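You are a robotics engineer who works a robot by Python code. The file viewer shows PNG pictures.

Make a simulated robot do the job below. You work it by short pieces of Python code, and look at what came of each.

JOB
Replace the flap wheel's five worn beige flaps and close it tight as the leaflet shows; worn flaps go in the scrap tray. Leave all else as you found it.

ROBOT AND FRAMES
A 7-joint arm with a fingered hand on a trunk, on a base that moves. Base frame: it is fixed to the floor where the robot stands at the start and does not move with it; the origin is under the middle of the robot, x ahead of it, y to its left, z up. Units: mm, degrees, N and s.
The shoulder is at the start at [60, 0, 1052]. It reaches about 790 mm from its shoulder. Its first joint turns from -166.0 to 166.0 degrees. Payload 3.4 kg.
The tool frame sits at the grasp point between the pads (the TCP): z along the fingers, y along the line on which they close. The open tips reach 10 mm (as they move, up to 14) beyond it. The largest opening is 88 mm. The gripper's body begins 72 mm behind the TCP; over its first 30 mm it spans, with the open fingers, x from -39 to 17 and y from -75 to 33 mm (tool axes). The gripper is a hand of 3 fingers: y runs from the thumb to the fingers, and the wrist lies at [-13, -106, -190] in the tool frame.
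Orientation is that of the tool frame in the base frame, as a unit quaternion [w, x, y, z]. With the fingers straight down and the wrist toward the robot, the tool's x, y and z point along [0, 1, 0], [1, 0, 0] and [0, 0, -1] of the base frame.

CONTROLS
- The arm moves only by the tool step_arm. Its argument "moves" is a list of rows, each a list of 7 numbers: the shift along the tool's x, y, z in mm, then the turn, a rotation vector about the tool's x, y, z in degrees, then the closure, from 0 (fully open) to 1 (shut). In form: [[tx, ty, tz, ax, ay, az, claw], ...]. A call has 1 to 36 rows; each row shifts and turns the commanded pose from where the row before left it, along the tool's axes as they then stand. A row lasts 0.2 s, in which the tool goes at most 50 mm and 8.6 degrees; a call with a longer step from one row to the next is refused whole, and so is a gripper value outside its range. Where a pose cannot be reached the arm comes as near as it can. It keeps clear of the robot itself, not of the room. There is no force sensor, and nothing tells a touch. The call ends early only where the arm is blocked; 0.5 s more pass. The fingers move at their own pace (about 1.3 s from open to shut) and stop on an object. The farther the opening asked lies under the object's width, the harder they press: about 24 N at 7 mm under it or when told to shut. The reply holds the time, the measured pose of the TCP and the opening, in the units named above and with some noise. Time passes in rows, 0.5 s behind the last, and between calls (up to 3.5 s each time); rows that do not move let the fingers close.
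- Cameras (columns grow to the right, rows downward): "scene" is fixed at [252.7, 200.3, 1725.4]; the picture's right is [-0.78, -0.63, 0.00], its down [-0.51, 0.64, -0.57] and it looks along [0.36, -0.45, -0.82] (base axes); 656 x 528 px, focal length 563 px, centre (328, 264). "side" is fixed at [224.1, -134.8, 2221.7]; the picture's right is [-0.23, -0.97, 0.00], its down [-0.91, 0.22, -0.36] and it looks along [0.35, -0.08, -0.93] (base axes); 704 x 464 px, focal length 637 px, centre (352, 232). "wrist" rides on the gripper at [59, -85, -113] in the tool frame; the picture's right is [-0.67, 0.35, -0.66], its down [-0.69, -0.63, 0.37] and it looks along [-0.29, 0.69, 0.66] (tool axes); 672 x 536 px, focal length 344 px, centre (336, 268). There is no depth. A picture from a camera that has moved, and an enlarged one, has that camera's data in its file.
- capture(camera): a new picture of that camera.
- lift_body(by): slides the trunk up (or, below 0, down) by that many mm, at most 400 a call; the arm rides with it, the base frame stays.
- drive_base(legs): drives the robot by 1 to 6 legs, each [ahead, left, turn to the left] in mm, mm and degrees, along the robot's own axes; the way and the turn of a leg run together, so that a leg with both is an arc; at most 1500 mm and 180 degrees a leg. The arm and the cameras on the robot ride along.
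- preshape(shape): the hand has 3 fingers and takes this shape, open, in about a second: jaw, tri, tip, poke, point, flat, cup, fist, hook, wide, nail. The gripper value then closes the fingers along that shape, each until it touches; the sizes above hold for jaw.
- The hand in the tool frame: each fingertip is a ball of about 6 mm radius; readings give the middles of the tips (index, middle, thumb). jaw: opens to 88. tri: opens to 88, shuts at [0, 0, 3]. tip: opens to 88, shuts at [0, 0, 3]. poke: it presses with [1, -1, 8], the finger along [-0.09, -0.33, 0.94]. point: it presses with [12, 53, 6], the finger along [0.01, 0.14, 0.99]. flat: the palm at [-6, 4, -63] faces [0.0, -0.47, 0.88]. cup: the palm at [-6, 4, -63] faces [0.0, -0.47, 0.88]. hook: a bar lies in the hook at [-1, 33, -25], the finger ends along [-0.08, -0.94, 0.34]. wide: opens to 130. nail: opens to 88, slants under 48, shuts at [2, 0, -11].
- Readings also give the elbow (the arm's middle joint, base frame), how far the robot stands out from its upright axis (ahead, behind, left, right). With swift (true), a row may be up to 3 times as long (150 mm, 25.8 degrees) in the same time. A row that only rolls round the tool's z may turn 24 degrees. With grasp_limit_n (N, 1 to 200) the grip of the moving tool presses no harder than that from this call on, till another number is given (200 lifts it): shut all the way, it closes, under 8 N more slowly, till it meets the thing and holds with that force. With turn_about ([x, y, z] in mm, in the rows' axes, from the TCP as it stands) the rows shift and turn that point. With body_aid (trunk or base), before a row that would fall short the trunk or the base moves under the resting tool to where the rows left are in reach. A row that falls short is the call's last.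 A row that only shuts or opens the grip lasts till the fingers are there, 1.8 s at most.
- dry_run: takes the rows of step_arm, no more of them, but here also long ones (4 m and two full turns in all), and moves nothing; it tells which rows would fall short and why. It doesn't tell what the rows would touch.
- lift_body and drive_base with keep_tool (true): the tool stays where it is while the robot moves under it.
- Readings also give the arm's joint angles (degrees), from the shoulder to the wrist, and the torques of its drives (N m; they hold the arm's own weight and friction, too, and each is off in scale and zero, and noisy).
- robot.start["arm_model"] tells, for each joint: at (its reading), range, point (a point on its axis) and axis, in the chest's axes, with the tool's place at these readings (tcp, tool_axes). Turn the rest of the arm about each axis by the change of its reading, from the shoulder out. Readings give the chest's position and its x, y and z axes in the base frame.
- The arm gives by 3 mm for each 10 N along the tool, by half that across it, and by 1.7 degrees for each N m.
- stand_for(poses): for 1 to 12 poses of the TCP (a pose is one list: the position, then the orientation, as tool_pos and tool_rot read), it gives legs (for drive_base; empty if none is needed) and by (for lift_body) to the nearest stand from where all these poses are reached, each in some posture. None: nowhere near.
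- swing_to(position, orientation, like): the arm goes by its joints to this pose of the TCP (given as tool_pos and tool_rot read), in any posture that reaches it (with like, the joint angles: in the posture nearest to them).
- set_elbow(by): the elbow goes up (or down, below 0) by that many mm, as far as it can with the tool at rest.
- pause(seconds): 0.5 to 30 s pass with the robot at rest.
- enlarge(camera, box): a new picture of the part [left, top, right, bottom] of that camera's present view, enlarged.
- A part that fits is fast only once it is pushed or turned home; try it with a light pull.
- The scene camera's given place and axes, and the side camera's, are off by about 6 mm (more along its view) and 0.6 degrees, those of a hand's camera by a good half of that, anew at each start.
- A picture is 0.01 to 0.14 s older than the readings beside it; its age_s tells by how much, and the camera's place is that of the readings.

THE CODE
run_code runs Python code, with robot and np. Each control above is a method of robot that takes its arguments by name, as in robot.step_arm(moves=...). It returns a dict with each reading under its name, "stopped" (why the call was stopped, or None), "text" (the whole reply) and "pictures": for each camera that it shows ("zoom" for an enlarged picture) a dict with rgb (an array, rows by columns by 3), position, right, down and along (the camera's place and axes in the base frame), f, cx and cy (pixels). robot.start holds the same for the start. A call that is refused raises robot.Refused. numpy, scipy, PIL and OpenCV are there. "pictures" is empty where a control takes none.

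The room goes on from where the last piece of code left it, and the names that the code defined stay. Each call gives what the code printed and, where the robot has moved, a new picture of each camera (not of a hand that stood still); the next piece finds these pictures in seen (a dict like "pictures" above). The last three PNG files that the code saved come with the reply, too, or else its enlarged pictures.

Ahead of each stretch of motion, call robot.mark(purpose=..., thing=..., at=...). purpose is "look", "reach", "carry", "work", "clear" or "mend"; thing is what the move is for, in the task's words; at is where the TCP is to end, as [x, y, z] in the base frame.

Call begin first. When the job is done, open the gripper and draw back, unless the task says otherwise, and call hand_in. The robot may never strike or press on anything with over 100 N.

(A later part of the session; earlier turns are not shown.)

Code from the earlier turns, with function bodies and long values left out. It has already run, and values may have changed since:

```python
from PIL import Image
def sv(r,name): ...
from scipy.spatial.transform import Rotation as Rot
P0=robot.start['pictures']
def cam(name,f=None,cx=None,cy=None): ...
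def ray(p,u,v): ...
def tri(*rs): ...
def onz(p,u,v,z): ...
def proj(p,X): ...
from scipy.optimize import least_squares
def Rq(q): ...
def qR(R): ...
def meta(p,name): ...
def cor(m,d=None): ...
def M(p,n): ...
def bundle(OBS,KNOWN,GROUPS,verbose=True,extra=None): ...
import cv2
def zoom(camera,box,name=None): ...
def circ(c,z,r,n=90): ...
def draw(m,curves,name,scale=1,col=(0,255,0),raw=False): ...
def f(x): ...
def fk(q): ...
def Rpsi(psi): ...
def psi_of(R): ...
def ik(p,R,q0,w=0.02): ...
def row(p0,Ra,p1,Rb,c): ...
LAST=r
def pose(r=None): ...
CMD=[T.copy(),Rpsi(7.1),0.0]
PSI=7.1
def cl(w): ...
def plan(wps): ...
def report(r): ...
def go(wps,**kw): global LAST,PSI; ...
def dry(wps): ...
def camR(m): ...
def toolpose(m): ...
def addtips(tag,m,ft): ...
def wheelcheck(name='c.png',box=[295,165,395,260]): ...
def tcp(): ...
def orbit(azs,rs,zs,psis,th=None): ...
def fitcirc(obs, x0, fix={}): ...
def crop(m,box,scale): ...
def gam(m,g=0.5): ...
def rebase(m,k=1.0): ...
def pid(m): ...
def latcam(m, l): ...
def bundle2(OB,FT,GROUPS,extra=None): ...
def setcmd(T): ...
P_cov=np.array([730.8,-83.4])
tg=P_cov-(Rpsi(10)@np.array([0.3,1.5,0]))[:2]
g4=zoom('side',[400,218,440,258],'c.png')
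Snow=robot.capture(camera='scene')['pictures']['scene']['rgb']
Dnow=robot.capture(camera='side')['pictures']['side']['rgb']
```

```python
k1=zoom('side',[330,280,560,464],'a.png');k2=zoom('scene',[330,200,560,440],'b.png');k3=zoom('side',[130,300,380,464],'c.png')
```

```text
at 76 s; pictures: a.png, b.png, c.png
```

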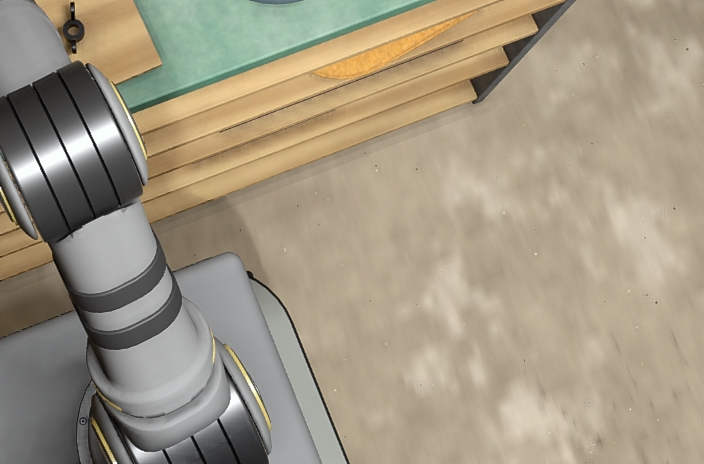

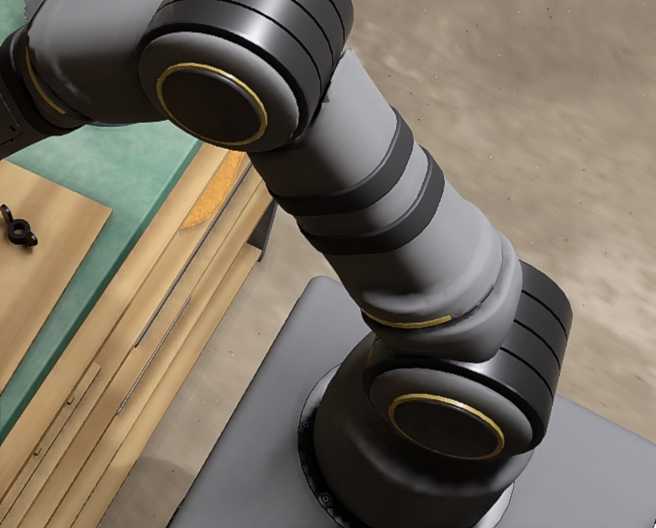

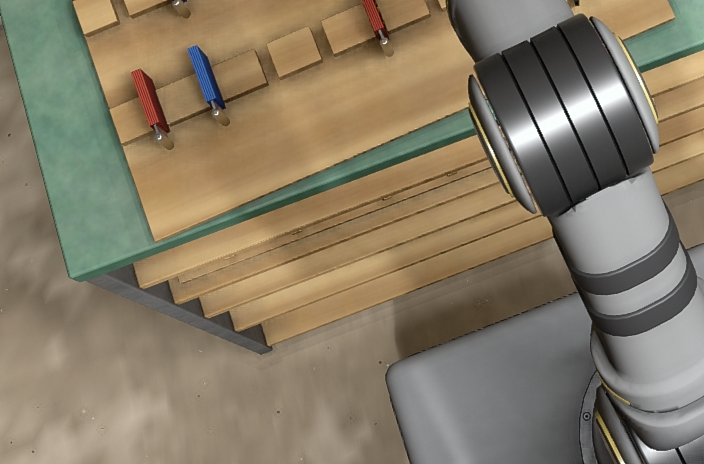

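```python
S2=robot.capture(camera='scene')['pictures']['scene']['rgb'];D2=robot.capture(camera='side')['pictures']['side']['rgb']
def blobs(a,b):
    ha=cv2.cvtColor(a,cv2.COLOR_RGB2HSV).astype(int);hb=cv2.cvtColor(b,cv2.COLOR_RGB2HSV).astype(int)
    m=(ha[...,0]>8)&(ha[...,0]<35)&(ha[...,1]>150)&(ha[...,1]-hb[...,1]>45)&(ha[...,2]>50)
    n,l,st,c=cv2.connectedComponentsWithStats(m.astype(np.uint8))
    return [(c[i].round().tolist(),int(st[i,4])) for i in range(1,n) if st[i,4]>=2]
for nm,a in[('66',seen['scene']['rgb']),('74',Snow),('76',S2)]: print('scene',nm,blobs(a,P0['scene']['rgb']))
for nm,a in[('66',seen['side']['rgb']),('74',Dnow),('76',D2)]: print('side',nm,blobs(a,P0['side']['rgb']))
Image.fromarray(cv2.resize(S2,None,fx=2,fy=2,interpolation=cv2.INTER_CUBIC)).save('a.png')
Image.fromarray(cv2.resize(D2,None,fx=2,fy=2,interpolation=cv2.INTER_CUBIC)).save('b.png')
Image.fromarray(robot.capture(camera='wrist')['pictures']['wrist']['rgb']).save('c.png')
```

```text
scene 66 [([378.0, 228.0], 2), ([374.0, 232.0], 6), ([369.0, 236.0], 5), ([402.0, 267.0], 4), ([250.0, 288.0], 2), ([250.0, 294.0], 2), ([247.0, 296.0], 3), ([227.0, 302.0], 2), ([207.0, 312.0], 159), ([226.0, 306.0], 2), ([224.0, 318.0], 24), ([222.0, 313.0], 2), ([224.0, 320.0], 2), ([212.0, 322.0], 4), ([214.0, 324.0], 2), ([213.0, 333.0], 39), ([220.0, 349.0], 75), ([264.0, 346.0], 2), ([484.0, 346.0], 5), ([490.0, 348.0], 2), ([344.0, 354.0], 2), ([243.0, 378.0], 3), ([486.0, 378.0], 8), ([479.0, 382.0], 2), ([332.0, 396.0], 2), ([522.0, 398.0], 4), ([212.0, 423.0], 9), ([206.0, 432.0], 2), ([304.0, 458.0], 3)]
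scene 74 [([374.0, 231.0], 7), ([415.0, 257.0], 3), ([401.0, 267.0], 3), ([250.0, 294.0], 2), ([247.0, 296.0], 3), ([204.0, 302.0], 2), ([207.0, 312.0], 147), ([224.0, 318.0], 28), ([211.0, 322.0], 2), ([214.0, 324.0], 2), ([213.0, 333.0], 38), ([220.0, 349.0], 83), ([268.0, 341.0], 3), ([264.0, 346.0], 2), ([484.0, 346.0], 3), ([490.0, 348.0], 2), ([344.0, 354.0], 2), ([246.0, 374.0], 2), ([243.0, 378.0], 3), ([478.0, 379.0], 2), ([486.0, 378.0], 8), ([492.0, 382.0], 2), ([522.0, 398.0], 3), ([213.0, 422.0], 4), ([210.0, 426.0], 4), ([207.0, 431.0], 3), ([304.0, 458.0], 2)]
scene 76 [([378.0, 228.0], 2), ([374.0, 232.0], 6), ([369.0, 236.0], 3), ([370.0, 246.0], 2), ([416.0, 257.0], 2), ([390.0, 264.0], 2), ([401.0, 267.0], 3), ([251.0, 294.0], 3), ([244.0, 297.0], 2), ([247.0, 296.0], 3), ([207.0, 312.0], 143), ([228.0, 313.0], 6), ([310.0, 311.0], 2), ([221.0, 321.0], 14), ([210.0, 321.0], 7), ([224.0, 320.0], 2), ([214.0, 324.0], 2), ([213.0, 333.0], 36), ([220.0, 349.0], 76), ([264.0, 346.0], 2), ([484.0, 346.0], 5), ([490.0, 348.0], 2), ([344.0, 354.0], 2), ([243.0, 378.0], 3), ([486.0, 378.0], 9), ([479.0, 382.0], 2), ([492.0, 382.0], 2), ([522.0, 398.0], 3), ([210.0, 426.0], 3), ([295.0, 428.0], 2), ([206.0, 432.0], 3), ([304.0, 458.0], 4)]
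side 66 [([270.0, 231.0], 2), ([417.0, 233.0], 28), ([411.0, 249.0], 138), ([400.0, 242.0], 3), ([414.0, 242.0], 10), ([425.0, 251.0], 6), ([264.0, 268.0], 53), ([273.0, 274.0], 4), ([260.0, 275.0], 2), ([274.0, 278.0], 2), ([334.0, 282.0], 4), ([334.0, 286.0], 4), ([264.0, 302.0], 2), ([268.0, 312.0], 2), ([260.0, 314.0], 4), ([254.0, 316.0], 2), ([296.0, 330.0], 2), ([366.0, 331.0], 2), ([300.0, 348.0], 4), ([304.0, 356.0], 4), ([292.0, 359.0], 2), ([288.0, 361.0], 5), ([275.0, 365.0], 3), ([278.0, 364.0], 2), ([302.0, 365.0], 2), ([309.0, 366.0], 3), ([244.0, 377.0], 2), ([246.0, 376.0], 2), ([235.0, 381.0], 5), ([308.0, 380.0], 4)]
side 74 [([417.0, 233.0], 28), ([411.0, 249.0], 138), ([400.0, 242.0], 3), ([414.0, 242.0], 9), ([425.0, 251.0], 6), ([264.0, 268.0], 49), ([273.0, 274.0], 5), ([274.0, 278.0], 2), ([334.0, 282.0], 4), ([334.0, 286.0], 4), ([264.0, 302.0], 2), ([268.0, 312.0], 2), ([260.0, 314.0], 2), ([296.0, 330.0], 2), ([366.0, 331.0], 2), ([300.0, 348.0], 4), ([304.0, 356.0], 4), ([298.0, 357.0], 2), ([292.0, 359.0], 2), ([288.0, 361.0], 5), ([276.0, 365.0], 2), ([278.0, 364.0], 2), ([302.0, 365.0], 2), ([309.0, 366.0], 4), ([244.0, 377.0], 2), ([246.0, 376.0], 2), ([235.0, 381.0], 6), ([307.0, 381.0], 3), ([280.0, 391.0], 2), ([348.0, 454.0], 2)]
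side 76 [([270.0, 231.0], 2), ([417.0, 233.0], 28), ([411.0, 248.0], 139), ([400.0, 242.0], 3), ([414.0, 242.0], 10), ([425.0, 251.0], 6), ([264.0, 267.0], 46), ([273.0, 274.0], 4), ([274.0, 278.0], 2), ([334.0, 282.0], 4), ([334.0, 286.0], 4), ([268.0, 312.0], 2), ([260.0, 314.0], 2), ([296.0, 326.0], 3), ([296.0, 330.0], 2), ([366.0, 331.0], 2), ([300.0, 348.0], 5), ([304.0, 356.0], 4), ([298.0, 357.0], 2), ([292.0, 359.0], 2), ([286.0, 361.0], 2), ([289.0, 360.0], 2), ([276.0, 365.0], 2), ([278.0, 364.0], 2), ([302.0, 365.0], 2), ([309.0, 366.0], 4), ([244.0, 377.0], 2), ([246.0, 376.0], 2), ([235.0, 381.0], 5), ([308.0, 380.0], 4), ([280.0, 391.0], 2), ([348.0, 454.0], 2)]
at 80 s; pictures: a.png, b.png, c.png
```

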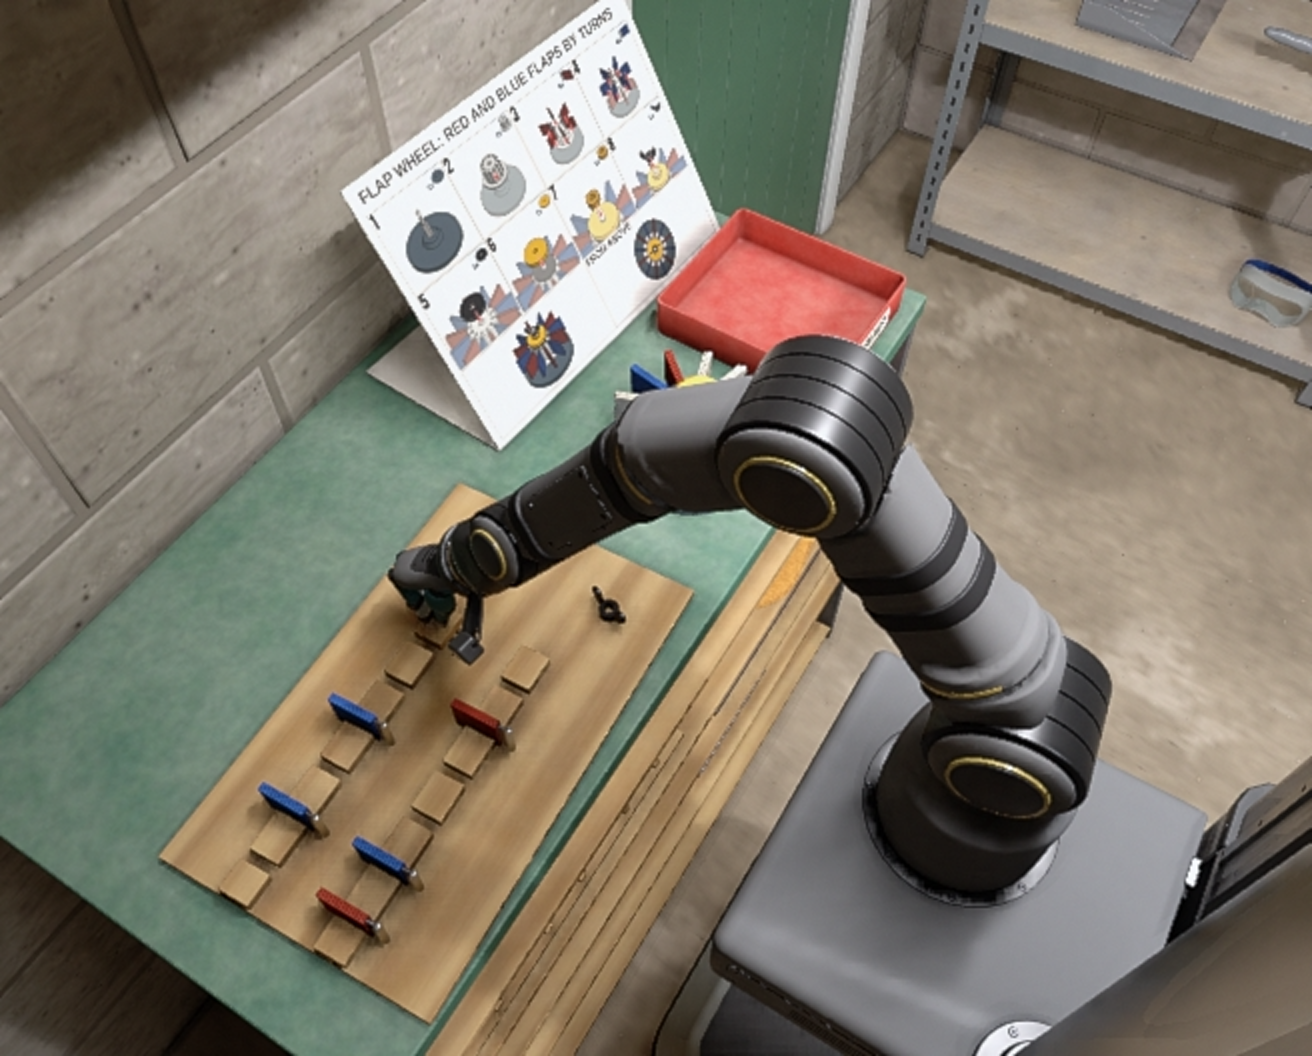

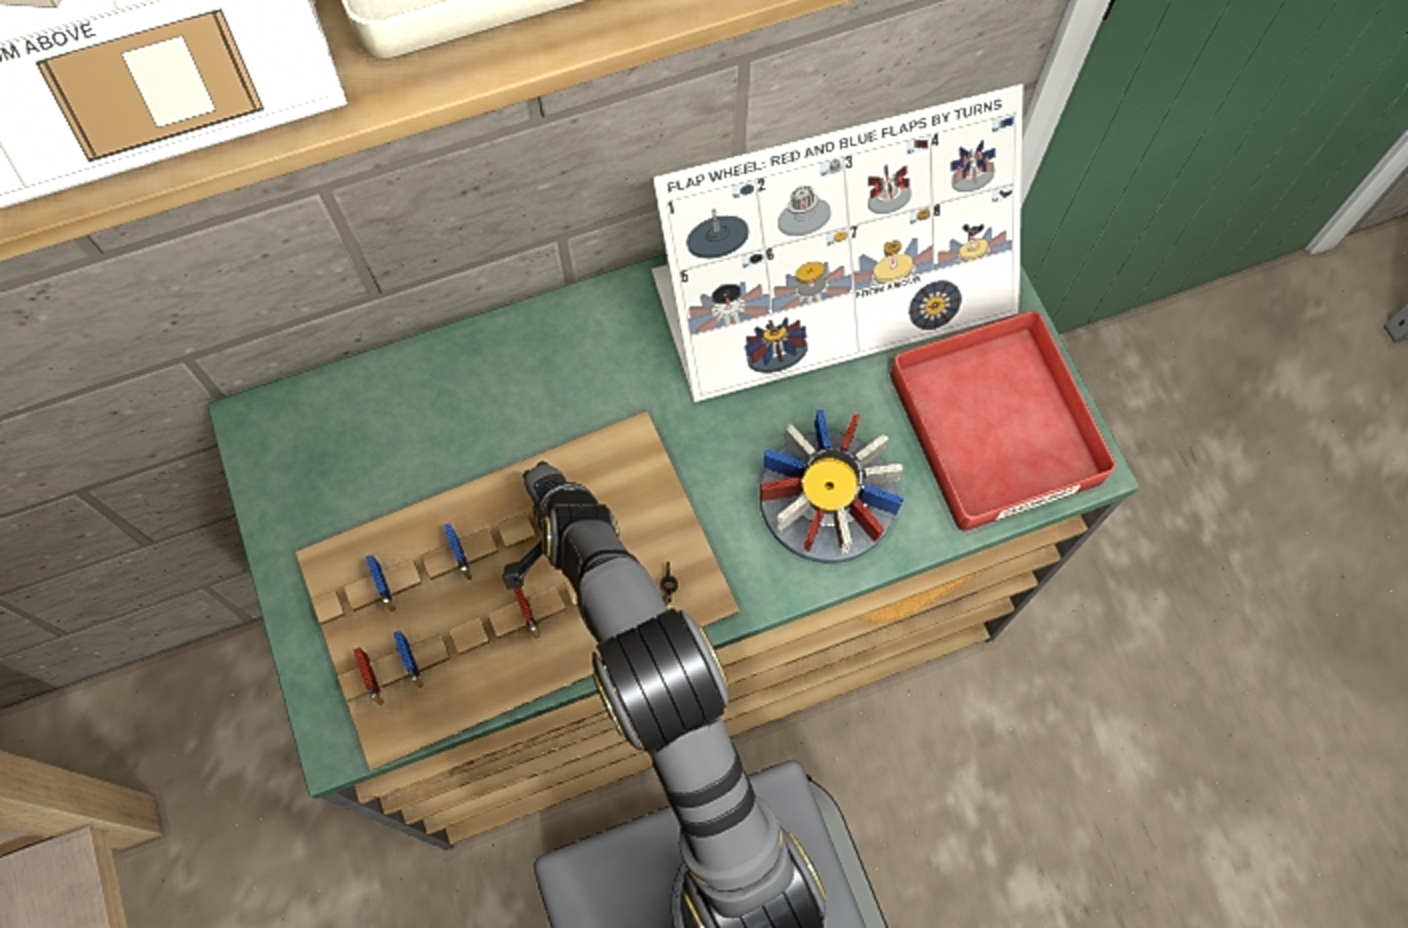

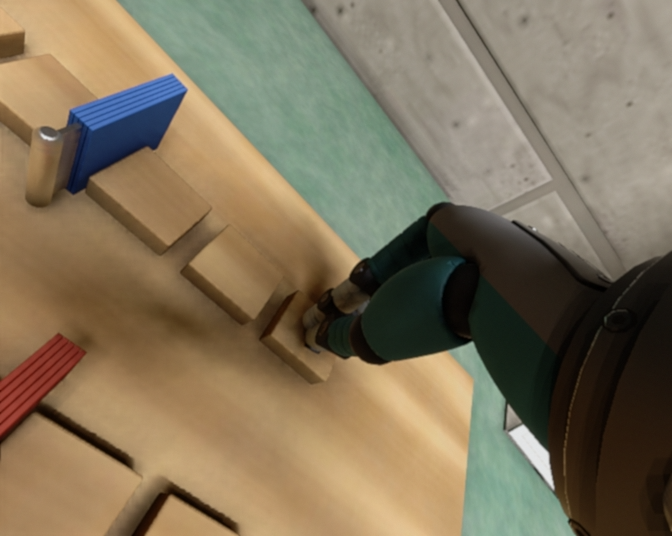

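```python
robot.mark(purpose='mend',thing='cover and washer',at=[690,-400,975])
setcmd([729,-82,829.5])
go([dict(d=[0,0,22],n=1,c=0.9),dict(p=[724,-130,920],psi=14,n=2,c=0.6),dict(p=[700,-300,980],psi=24,n=5,c=cl(80)),dict(p=[690,-400,975],psi=30,n=3)])
tcp();k1=zoom('scene',[295,160,395,260],'a.png');k2=zoom('wrist',[50,240,360,536],'b.png')
```

```text
t 83.8 pos [ 689.2 -401.7  974.4] err [-0.8 -1.7 -0.6] rot err [ 0.36 -0.07 -0.  ] psi 30.0 w 81.2 tips [[4.8, 45.3, 4.0], [-9.3, 46.2, 4.7], [0.1, -46.6, 2.1]] q [50.6, 25.6, 6.5, 91.0, 39.2, 55.2, -88.6] stopped None
cam tcp [ 689.88 -401.45  975.43] err [-0.12 -1.45  0.43] psi 29.96 tilt [0.09 0.16]
at 84 s; pictures: scene, wrist, side, a.png, b.png
```

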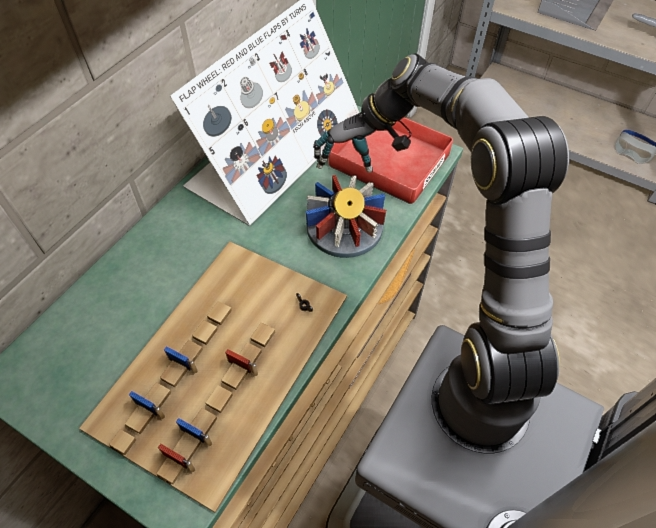

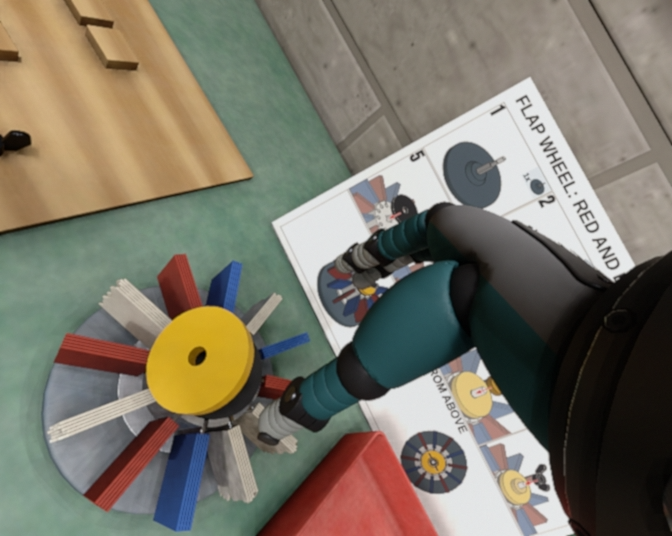

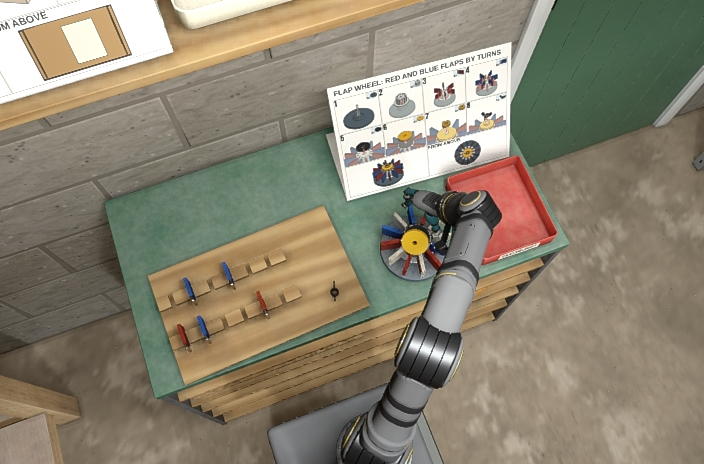

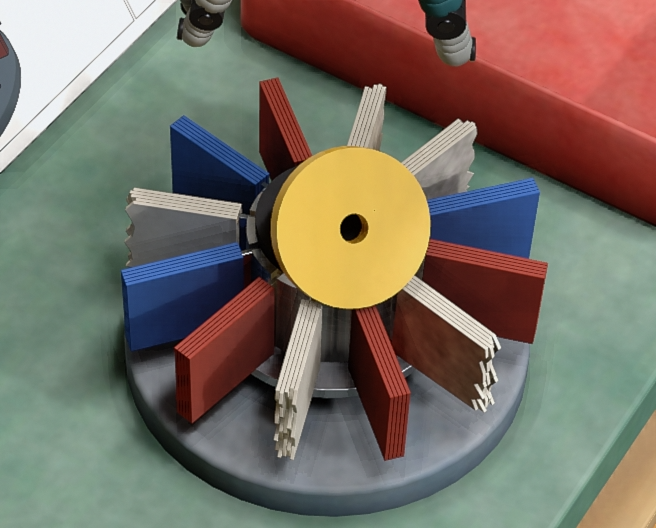

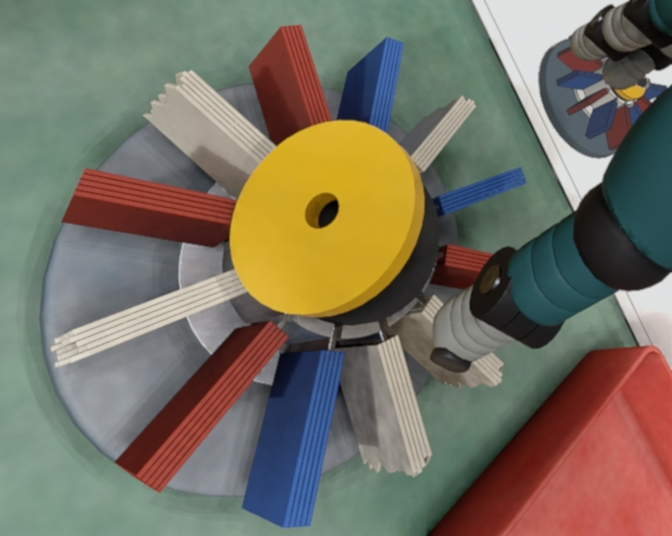

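```python
CV=[k1,k2]
q1=zoom('scene',[250,300,480,528],'a.png');q2=zoom('side',[220,320,470,464],'b.png');q3=zoom('scene',[400,100,656,420],'c.png')
```

```text
at 84 s; pictures: a.png, b.png, c.png
```

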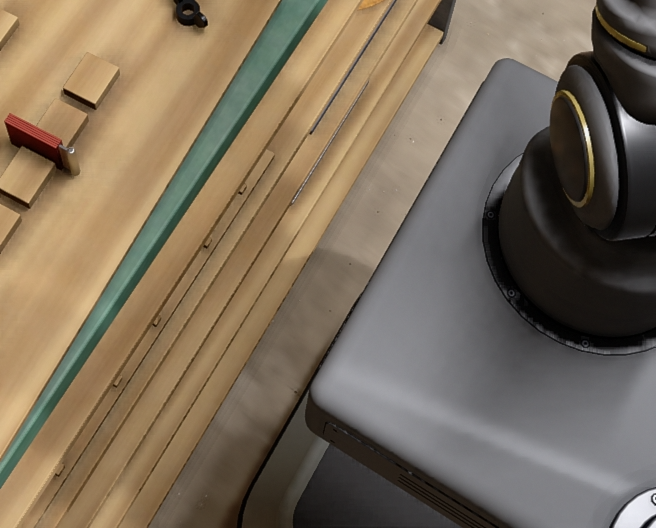

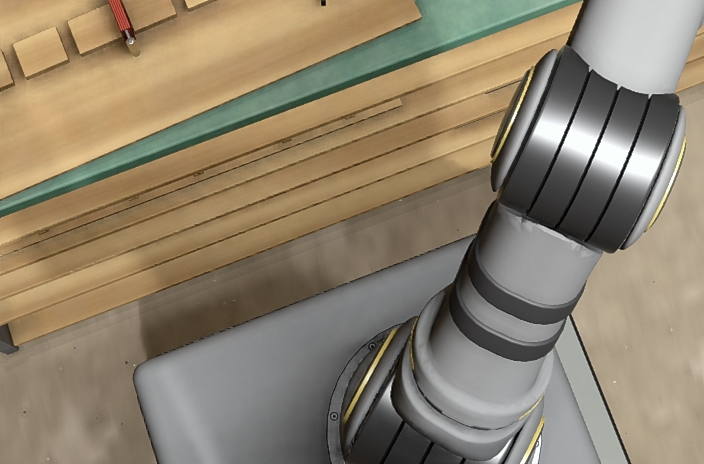

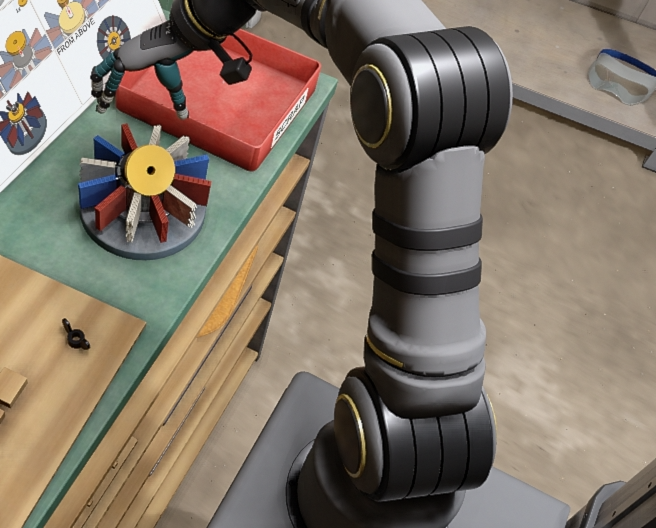

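```python
def ondisc(m,u,v,c,n):
    o,d_=ray(cor(m),u,v);return o+d_*((c-o)@n)/(d_@n)
def nrm(a,b): 
    n=np.array([a,b,1.]);return n/np.linalg.norm(n)
def fitdisc(obs,cen,x0,r):
    def f(x):
        c=x[:3];n=nrm(*x[3:5]);rr=[]
        for m,ps in obs: rr+=[np.linalg.norm(ondisc(m,*p,c,n)-c)-r for p in ps]
        for m,p in cen:
            o,d_=ray(cor(m),*p);rr+=list(np.cross(c-o,d_))
        return rr
    s=least_squares(f,x0);return s.x[:3],nrm(*s.x[3:5]),np.abs(s.fun).max()
cc,nn,e=fitdisc([(CV[0],[(278,228),(431,228),(356,148),(353,309),(300,171),(408,285)]),(CV[1],[(230,228),(345,120),(416,190),(300,316),(262,153),(380,272)]),(g4,[(139,290),(448,290),(290,149),(297,427)])],[(CV[0],(354,228)),(CV[1],(322,210)),(g4,(292,289))],[665,-398,900,-.8,0],29.4)
print(cc,nn,e,'tilt',np.degrees(np.arccos(nn[2])),'az',np.degrees(np.arctan2(nn[1],nn[0])))
def circ3(c,n,r,k=90):
    a=np.cross(n,[0,0,1.]) if abs(n[2])<0.9999 else np.array([1.,0,0]);a/=np.linalg.norm(a);b=np.cross(n,a);t=np.linspace(0,2*np.pi,k)[:,None]
    return c+r*(np.cos(t)*a+np.sin(t)*b)
draw(CV[0],[circ3(cc,nn,29.4),circ3(cc-8*nn,nn,29.4)],'a.png');draw(CV[1],[circ3(cc,nn,29.4),circ3(cc-8*nn,nn,29.4)],'b.png')
b=circ3(cc-8*nn,nn,29.4);print(b[b[:,2].argmin()],b[b[:,2].argmax()])
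```

```text
[ 662.58 -387.9   900.58] [-0.64  0.36  0.68] 1.2090100372772348 tilt 47.12997222534518 az 150.43115913386185
[ 650.54 -380.48  873.59] [ 685.33 -400.21  916.68]
at 84 s; pictures: a.png, b.png
```

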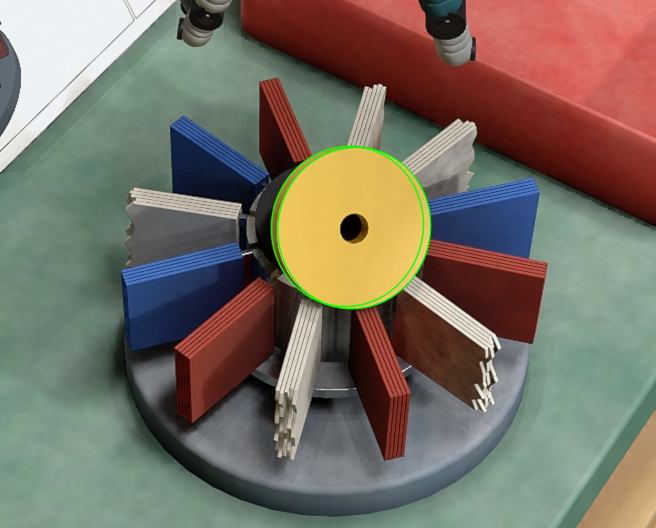

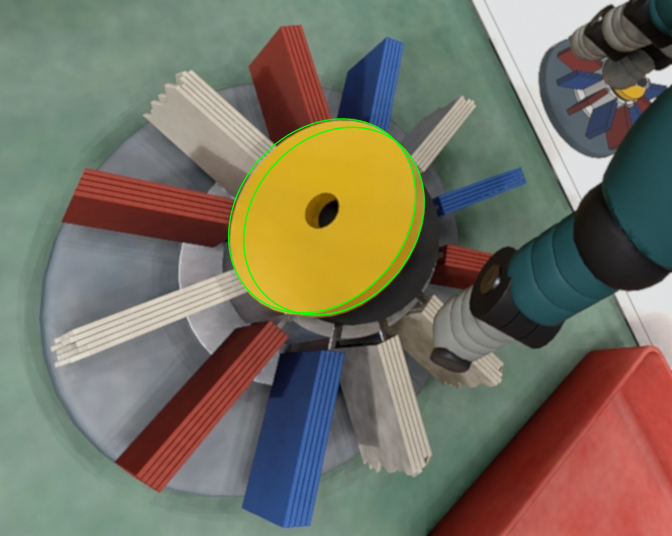

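```python
robot.mark(purpose='look',thing='washer',at=[595,-380,965])
go([dict(p=[595,-380,965],psi=105,w=8.4)])
m=tcp();q1=zoom('wrist',[0,0,340,400],'a.png')
```

```text
t 86.1 pos [ 595.6 -379.9  963.9] err [ 0.6  0.1 -1.1] rot err [ 0.14 -0.21  0.06] psi 105.0 w 81.2 tips [[4.8, 45.3, 4.0], [-9.3, 46.2, 4.7], [0.1, -46.6, 2.1]] q [52.8, 33.5, 11.7, 81.2, 17.0, 94.8, -142.4] stopped None
cam tcp [ 595.8  -380.49  964.64] err [ 0.8  -0.49 -0.36] psi 105.09 tilt [0.34 0.19]
at 86 s; pictures: scene, wrist, side, a.png
```

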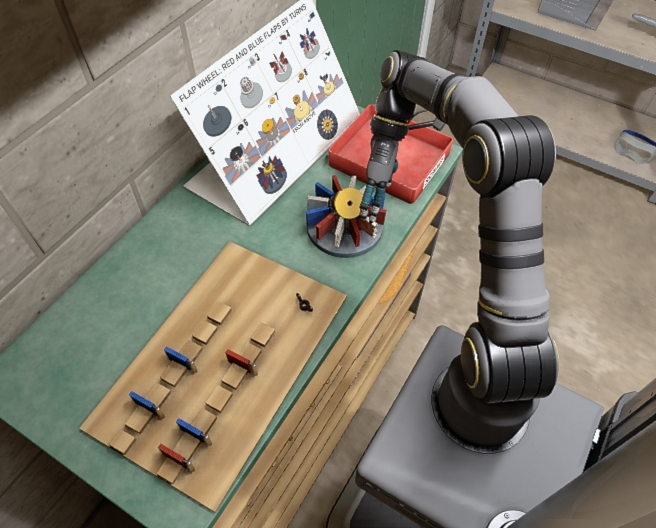

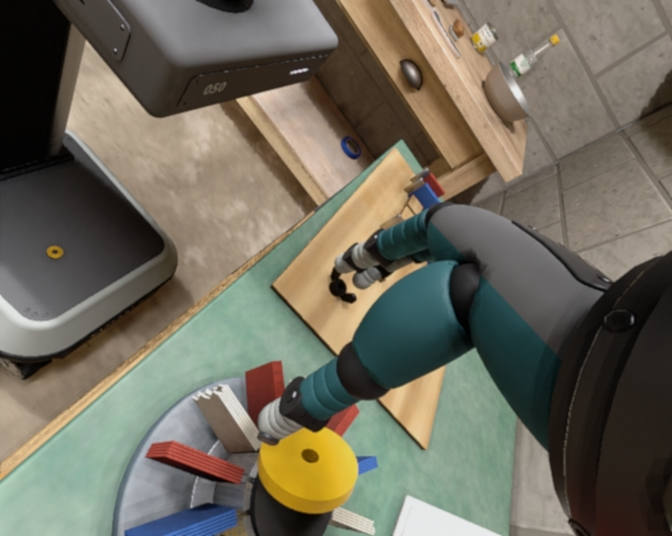

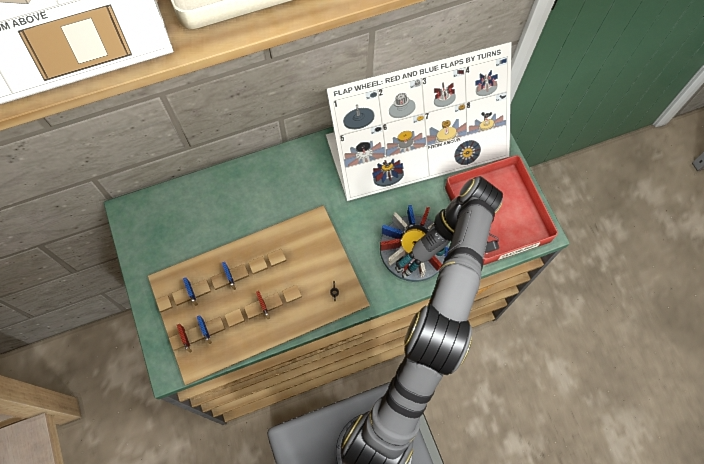

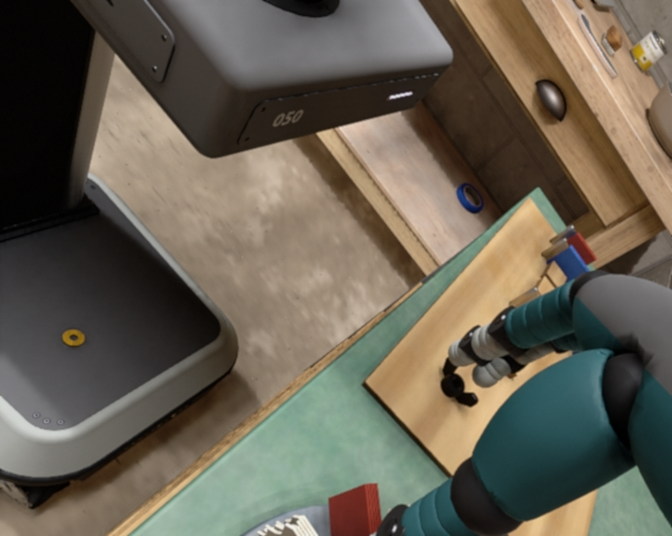

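```python
W6=m
q2=zoom('wrist',[25,222,85,282],'a.png');q3=zoom('wrist',[0,120,220,390],'b.png')
im=q2['rgb'].astype(int);mask=((im[...,0]-im[...,2])>50).astype(np.uint8)
cs,_=cv2.findContours(mask,cv2.RETR_EXTERNAL,cv2.CHAIN_APPROX_NONE);cn=max(cs,key=len)[:,0,:]+0.5
def fw(x):
    # silhouette of a short cylinder: top at z, bottom at z-7.7
    c=cor(q2);A=np.array([onz(c,*p,x[2])[:2] for p in cn[::6]]);Bq=np.array([onz(c,*p,x[2]-7.7)[:2] for p in cn[::6]])
    return np.minimum(np.linalg.norm(A-x[:2],axis=1),np.linalg.norm(Bq-x[:2],axis=1))-12.8
x0=onz(cor(q2),*cn.mean(0),280);s=least_squares(fw,x0);print(s.x,np.abs(s.fun).max())
Rb=Rot.from_euler('z',7.12,degrees=True).as_matrix();Bp=np.array([202.7,-203.0,0])
def tob(X): return Rb.T@(np.array(X)-Bp)
print('robot frame',tob(s.x))
for z in(200,250,300,350): print(z,tob(onz(cor(q2),*cn.mean(0),z)))
print(LAST['text'])
```

```text
[ 265.57 -223.6   204.83] 1.1488137269735201
robot frame [ 59.84 -28.23 204.83]
200 [ 59.46 -28.01 200.  ]
250 [ 74.19 -44.84 250.  ]
300 [ 88.93 -61.66 300.  ]
350 [103.66 -78.48 350.  ]
time: 86.1
tool_pos: [595.6, -379.9, 963.9]
tool_rot: [0.002, -0.131, 0.991, 0.001]
grip_width: 81.2
shape: jaw
fingertips: [[4.8, 45.3, 4.0], [-9.3, 46.2, 4.7], [0.1, -46.6, 2.1]]
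joint angles: [52.8, 33.5, 11.7, 81.2, 17.0, 94.8, -142.4]
joint torques: [-0.25, -12.17, 0.25, -3.65, 0.09, 0.34, -0.01]
elbow: [387.2, -314.0, 1251.6]
joints allow a turn about the tool's z of: [120.0, -70.0]
trunk travel left (down, up): [-525.0, 65.0]
robot x, y, heading: [202.7, -203.0, 7.0]
stands out: [446.0, 279.0, 276.0, 389.0]
chest position: [201.4, -204.0, 1050.7]
chest axes: [[0.9923, 0.1241, 0.0003], [-0.1241, 0.9923, 0.0001], [-0.0003, -0.0001, 1.0]]
at 86 s; pictures: a.png, b.png
```

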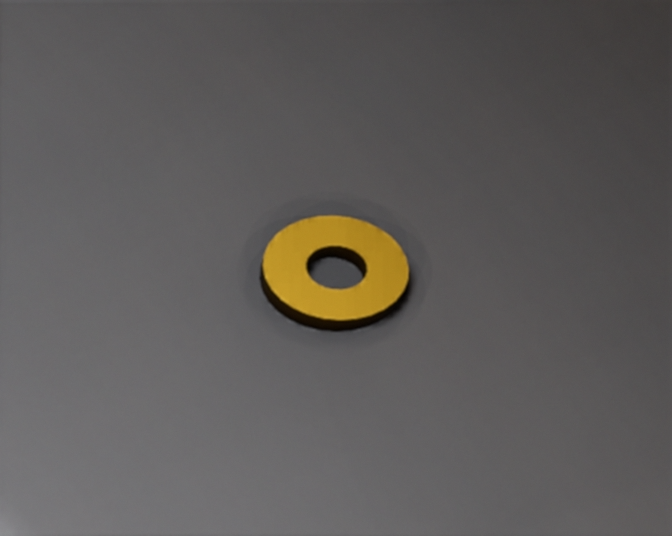

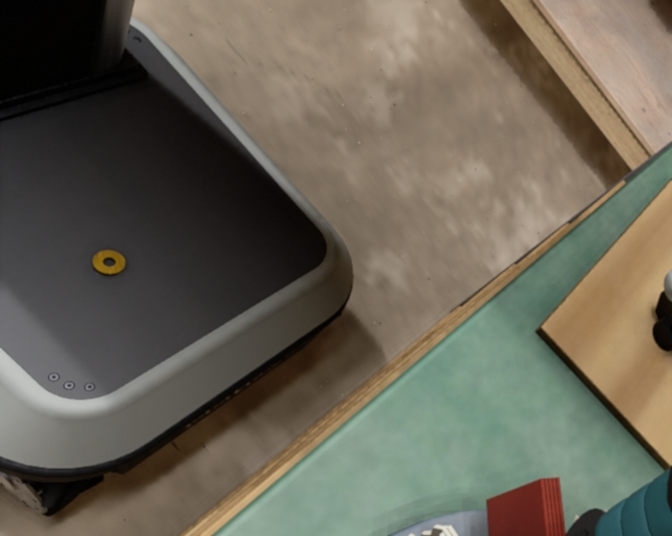

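```python
x,e=fitcirc([(q2,[(262,268),(409,270),(332,215),(338,320),(284,230),(388,305),(385,231),(285,305)])],[270,-230,250,12.8],{3:12.8});print(x,e,tob(x[:3]))
WSH=x[:3].copy()
Sn=meta(seen['scene'],'scene');Dn=meta(seen['side'],'side')
for n,l in {'FR':[(Sn,(441,326)),(Dn,(398,381))],'FL':[(Sn,(356,477)),(Dn,(268,429)),(W6,(338,42))],'FRb':[(W6,(160,116))]}.items():
    if len(l)>1:
        X,e=tri(*[ray(cor(m_),*p) for m_,p in l]);print(n,tob(X),e)
for z in(780,800,820,840): print(z,tob(onz(cor(W6),160,116,z)))
for n,p in{'deckFL':(328,256),'deckFR':(85,400),'deckBL':(150,78),'deckR':(0,348)}.items(): print(n,tob(onz(cor(q3),*p,WSH[2]-4)))
for ps in(97,67,127,187):
    print(ps,robot.stand_for(poses=[[float(WSH[0]),float(WSH[1]),float(WSH[2])+2]+qR(Rpsi(ps))]))
```

```text
[ 550.75 -477.69 1083.56   12.8 ] 0.0 [ 311.32 -315.71 1083.56]
FR [170.95 -95.19 889.66] [0.5, 0.5]
FL [171.96 186.99 885.69] [4.8, 5.62, 2.23]
780 [150.37 -56.6  780.  ]
800 [161.53 -74.31 800.  ]
820 [172.7  -92.01 820.  ]
840 [ 183.86 -109.71  840.  ]
deckFL [ 319.14 -323.05 1079.56]
deckFR [ 319.13 -324.44 1079.56]
deckBL [ 317.81 -323.13 1079.56]
deckR [ 318.75 -324.52 1079.56]
97 {'stopped': None, 'text': 'legs: [[0.0, -150.0, 0.0]]\nby: 0.0', 'legs': [[0.0, -150.0, 0.0]], 'by': 0.0, 'pictures': {}}
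67 {'stopped': None, 'text': 'legs: [[0.0, -75.0, 0.0]]\nby: 0.0', 'legs': [[0.0, -75.0, 0.0]], 'by': 0.0, 'pictures': {}}
127 {'stopped': None, 'text': 'legs: [[0.0, -150.0, 0.0]]\nby: 0.0', 'legs': [[0.0, -150.0, 0.0]], 'by': 0.0, 'pictures': {}}
187 {'stopped': None, 'text': 'legs: [[0.0, -150.0, 0.0]]\nby: 0.0', 'legs': [[0.0, -150.0, 0.0]], 'by': 0.0, 'pictures': {}}
at 86 s; pictures: scene, wrist, side
```

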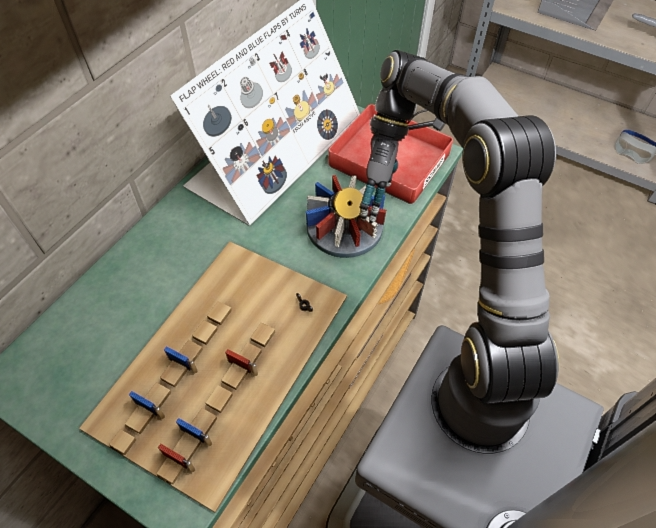

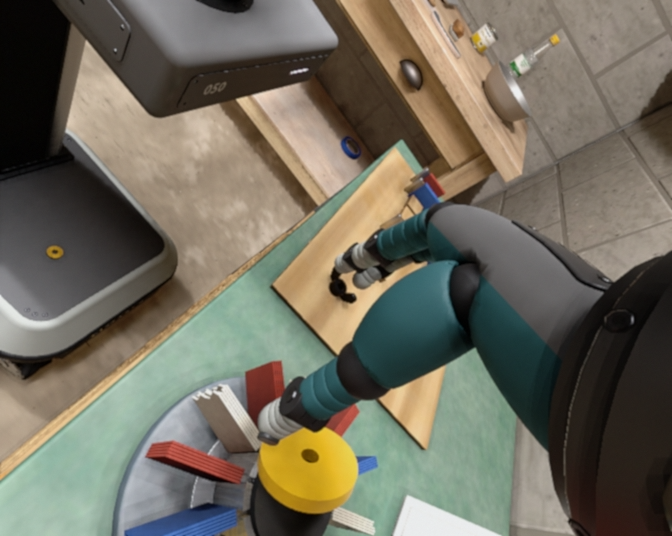

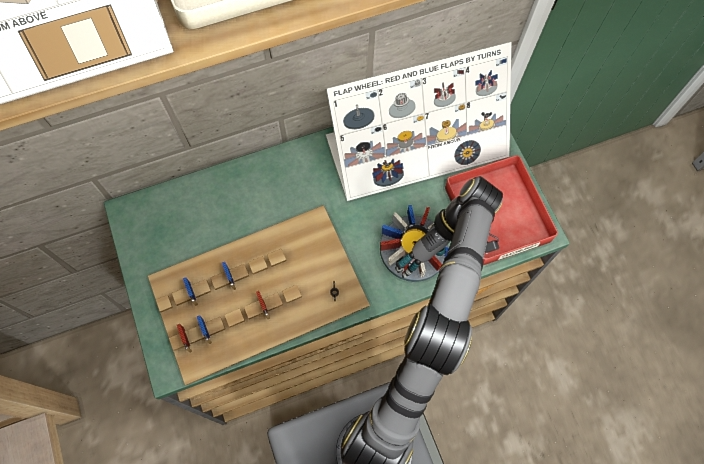

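```python
ps_=[(262,268),(409,270),(332,215),(338,320),(284,230),(388,305),(385,231),(285,305)]
from scipy.optimize import brentq
def rad(z):
    c0_=onz(cor(q2),336,267,z);return fitcirc([(q2,ps_)],[c0_[0],c0_[1],z,12.8],{2:z})[0]
zz=brentq(lambda z:rad(z)[3]-12.8,50,600);WSH=rad(zz)[:3];print(WSH,tob(WSH))
for n,p in{'deckFL':(328,256),'deckFR':(85,400),'deckBL':(150,78),'deckR':(0,348)}.items(): print(n,tob(onz(cor(q3),*p,WSH[2]-4)))
for ps in(97,67,127,157,7):
    print(ps,robot.stand_for(poses=[[float(WSH[0]),float(WSH[1]),float(WSH[2])+2]+qR(Rpsi(ps))])['text'].replace('\n',' '))
    print(ps,'+40',robot.stand_for(poses=[[float(WSH[0]),float(WSH[1]),float(WSH[2])+40]+qR(Rpsi(ps))])['text'].replace('\n',' '))
```

```text
[ 288.32 -243.96  269.59] [ 79.88 -51.25 269.59]
deckFL [185.27 134.19 265.59]
deckFR [ 182.89 -148.8   265.59]
deckBL [-87.31 117.98 265.59]
deckR [ 105.74 -164.94  265.59]
97 legs: [] by: -200.0
97 +40 legs: [] by: -200.0
67 legs: [] by: -200.0
67 +40 legs: [] by: -200.0
127 legs: [] by: -200.0
127 +40 legs: [] by: -200.0
157 legs: [] by: -200.0
157 +40 legs: [] by: -200.0
7 legs: [] by: -200.0
7 +40 legs: [] by: -200.0
at 86 s; pictures: scene, wrist, side
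```

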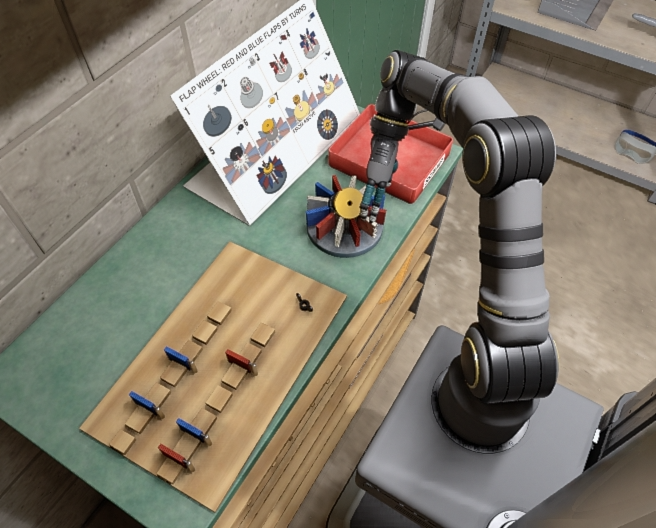

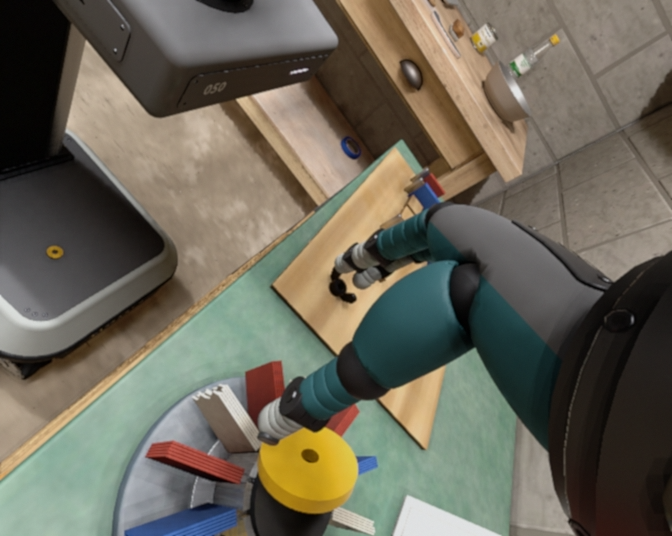

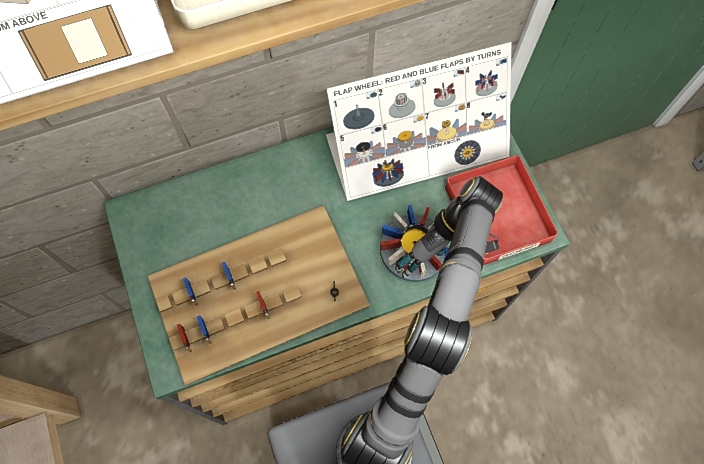

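```python
TILT=0.0
def Rpt(psi,tilt): return Rpsi(psi)@Rot.from_euler('y',tilt,degrees=True).as_matrix()
def plan(wps):
    p,Rc,c=CMD[0].copy(),CMD[1].copy(),CMD[2];psi=PSI;tl=TILT;rows=[];states=[]
    for wp in wps:
        p1=np.array(wp.get('p',p),float)+np.array(wp.get('d',[0,0,0]),float);psi1=wp.get('psi',psi);c1=wp.get('c',c);tl1=wp.get('tilt',tl)
        n=wp.get('n') or int(max(1,np.ceil(np.linalg.norm(p1-p)/wp.get('v',40)-1e-6),np.ceil(np.hypot(psi1-psi,tl1-tl)/wp.get('w',8.5)-1e-6)))
        p0,psi0,c0,tl0=p.copy(),psi,c,tl
        for i in range(1,n+1):
            t=i/n;pn=p0+(p1-p0)*t;ps=psi0+(psi1-psi0)*t;tn=tl0+(tl1-tl0)*t;Rn=Rpt(ps,tn);cn=c0+(c1-c0)*t
            rows.append([float(x) for x in row(p,Rc,pn,Rn,cn)]);p,Rc,c,psi,tl=pn,Rn,cn,ps,tn;states.append((p.copy(),Rc.copy(),c,psi,tl))
    return rows,states
def go(wps,**kw):
    global LAST,PSI,TILT
    rows,states=plan(wps)
    assert len(rows)<=36,len(rows)
    r=robot.step_arm(moves=rows,**kw);LAST=r
    CMD[0],CMD[1],CMD[2],PSI,TILT=states[-1]
    report(r)
    if r['stopped']: print(r['text']); raise RuntimeError('stopped')
    return r
def est():
    # tool position from both readings
    p=robot.capture(camera='wrist')['pictures']['wrist'];m=meta(p,'wrist')
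    return 0.55*toolpose(m)[0]+0.45*np.array(LAST['tool_pos'])
setcmd(0.5*CMD[0]+0.5*est())
G=cc-4*nn+3.3*nn
print(Rpt(60.4,-47.1)[:,2],-nn,G)
w=[dict(p=G+48*nn,psi=60.4,tilt=-47.1),dict(p=G+18*nn,n=2)]
dry(w+[dict(p=G,n=1)])
robot.mark(purpose='mend',thing='cover',at=[float(v) for v in G])
go(w)
tcp();g1=zoom('wrist',[200,235,420,455],'a.png');g3=zoom('scene',[320,165,390,235],'b.png')
```

```text
[ 0.64 -0.36 -0.68] [ 0.64 -0.36 -0.68] [ 663.02 -388.16  900.1 ]
11 every row is in reach
fingertips at the last pose, as now bent (base frame): [[685.0, -350.0, 894.0], [693.0, -354.0, 904.0], [641.0, -430.0, 899.0]]
t 89.0 pos [ 650.8 -381.3  913.7] err [-0.75  0.35  1.35] rot err [ 0.25 -0.05 -0.  ] psi 60.4 w 81.2 tips [[4.8, 45.3, 4.0], [-9.3, 46.2, 4.7], [0.1, -46.6, 2.1]] q [117.8, 48.3, 74.0, 129.3, 38.1, 11.1, -167.8] stopped None
cam tcp [ 651.3  -379.96  914.  ] err [-0.25  1.68  1.65] psi 60.49 tilt [ 36.57 -20.54]
at 89 s; pictures: scene, wrist, side, a.png, b.png
```

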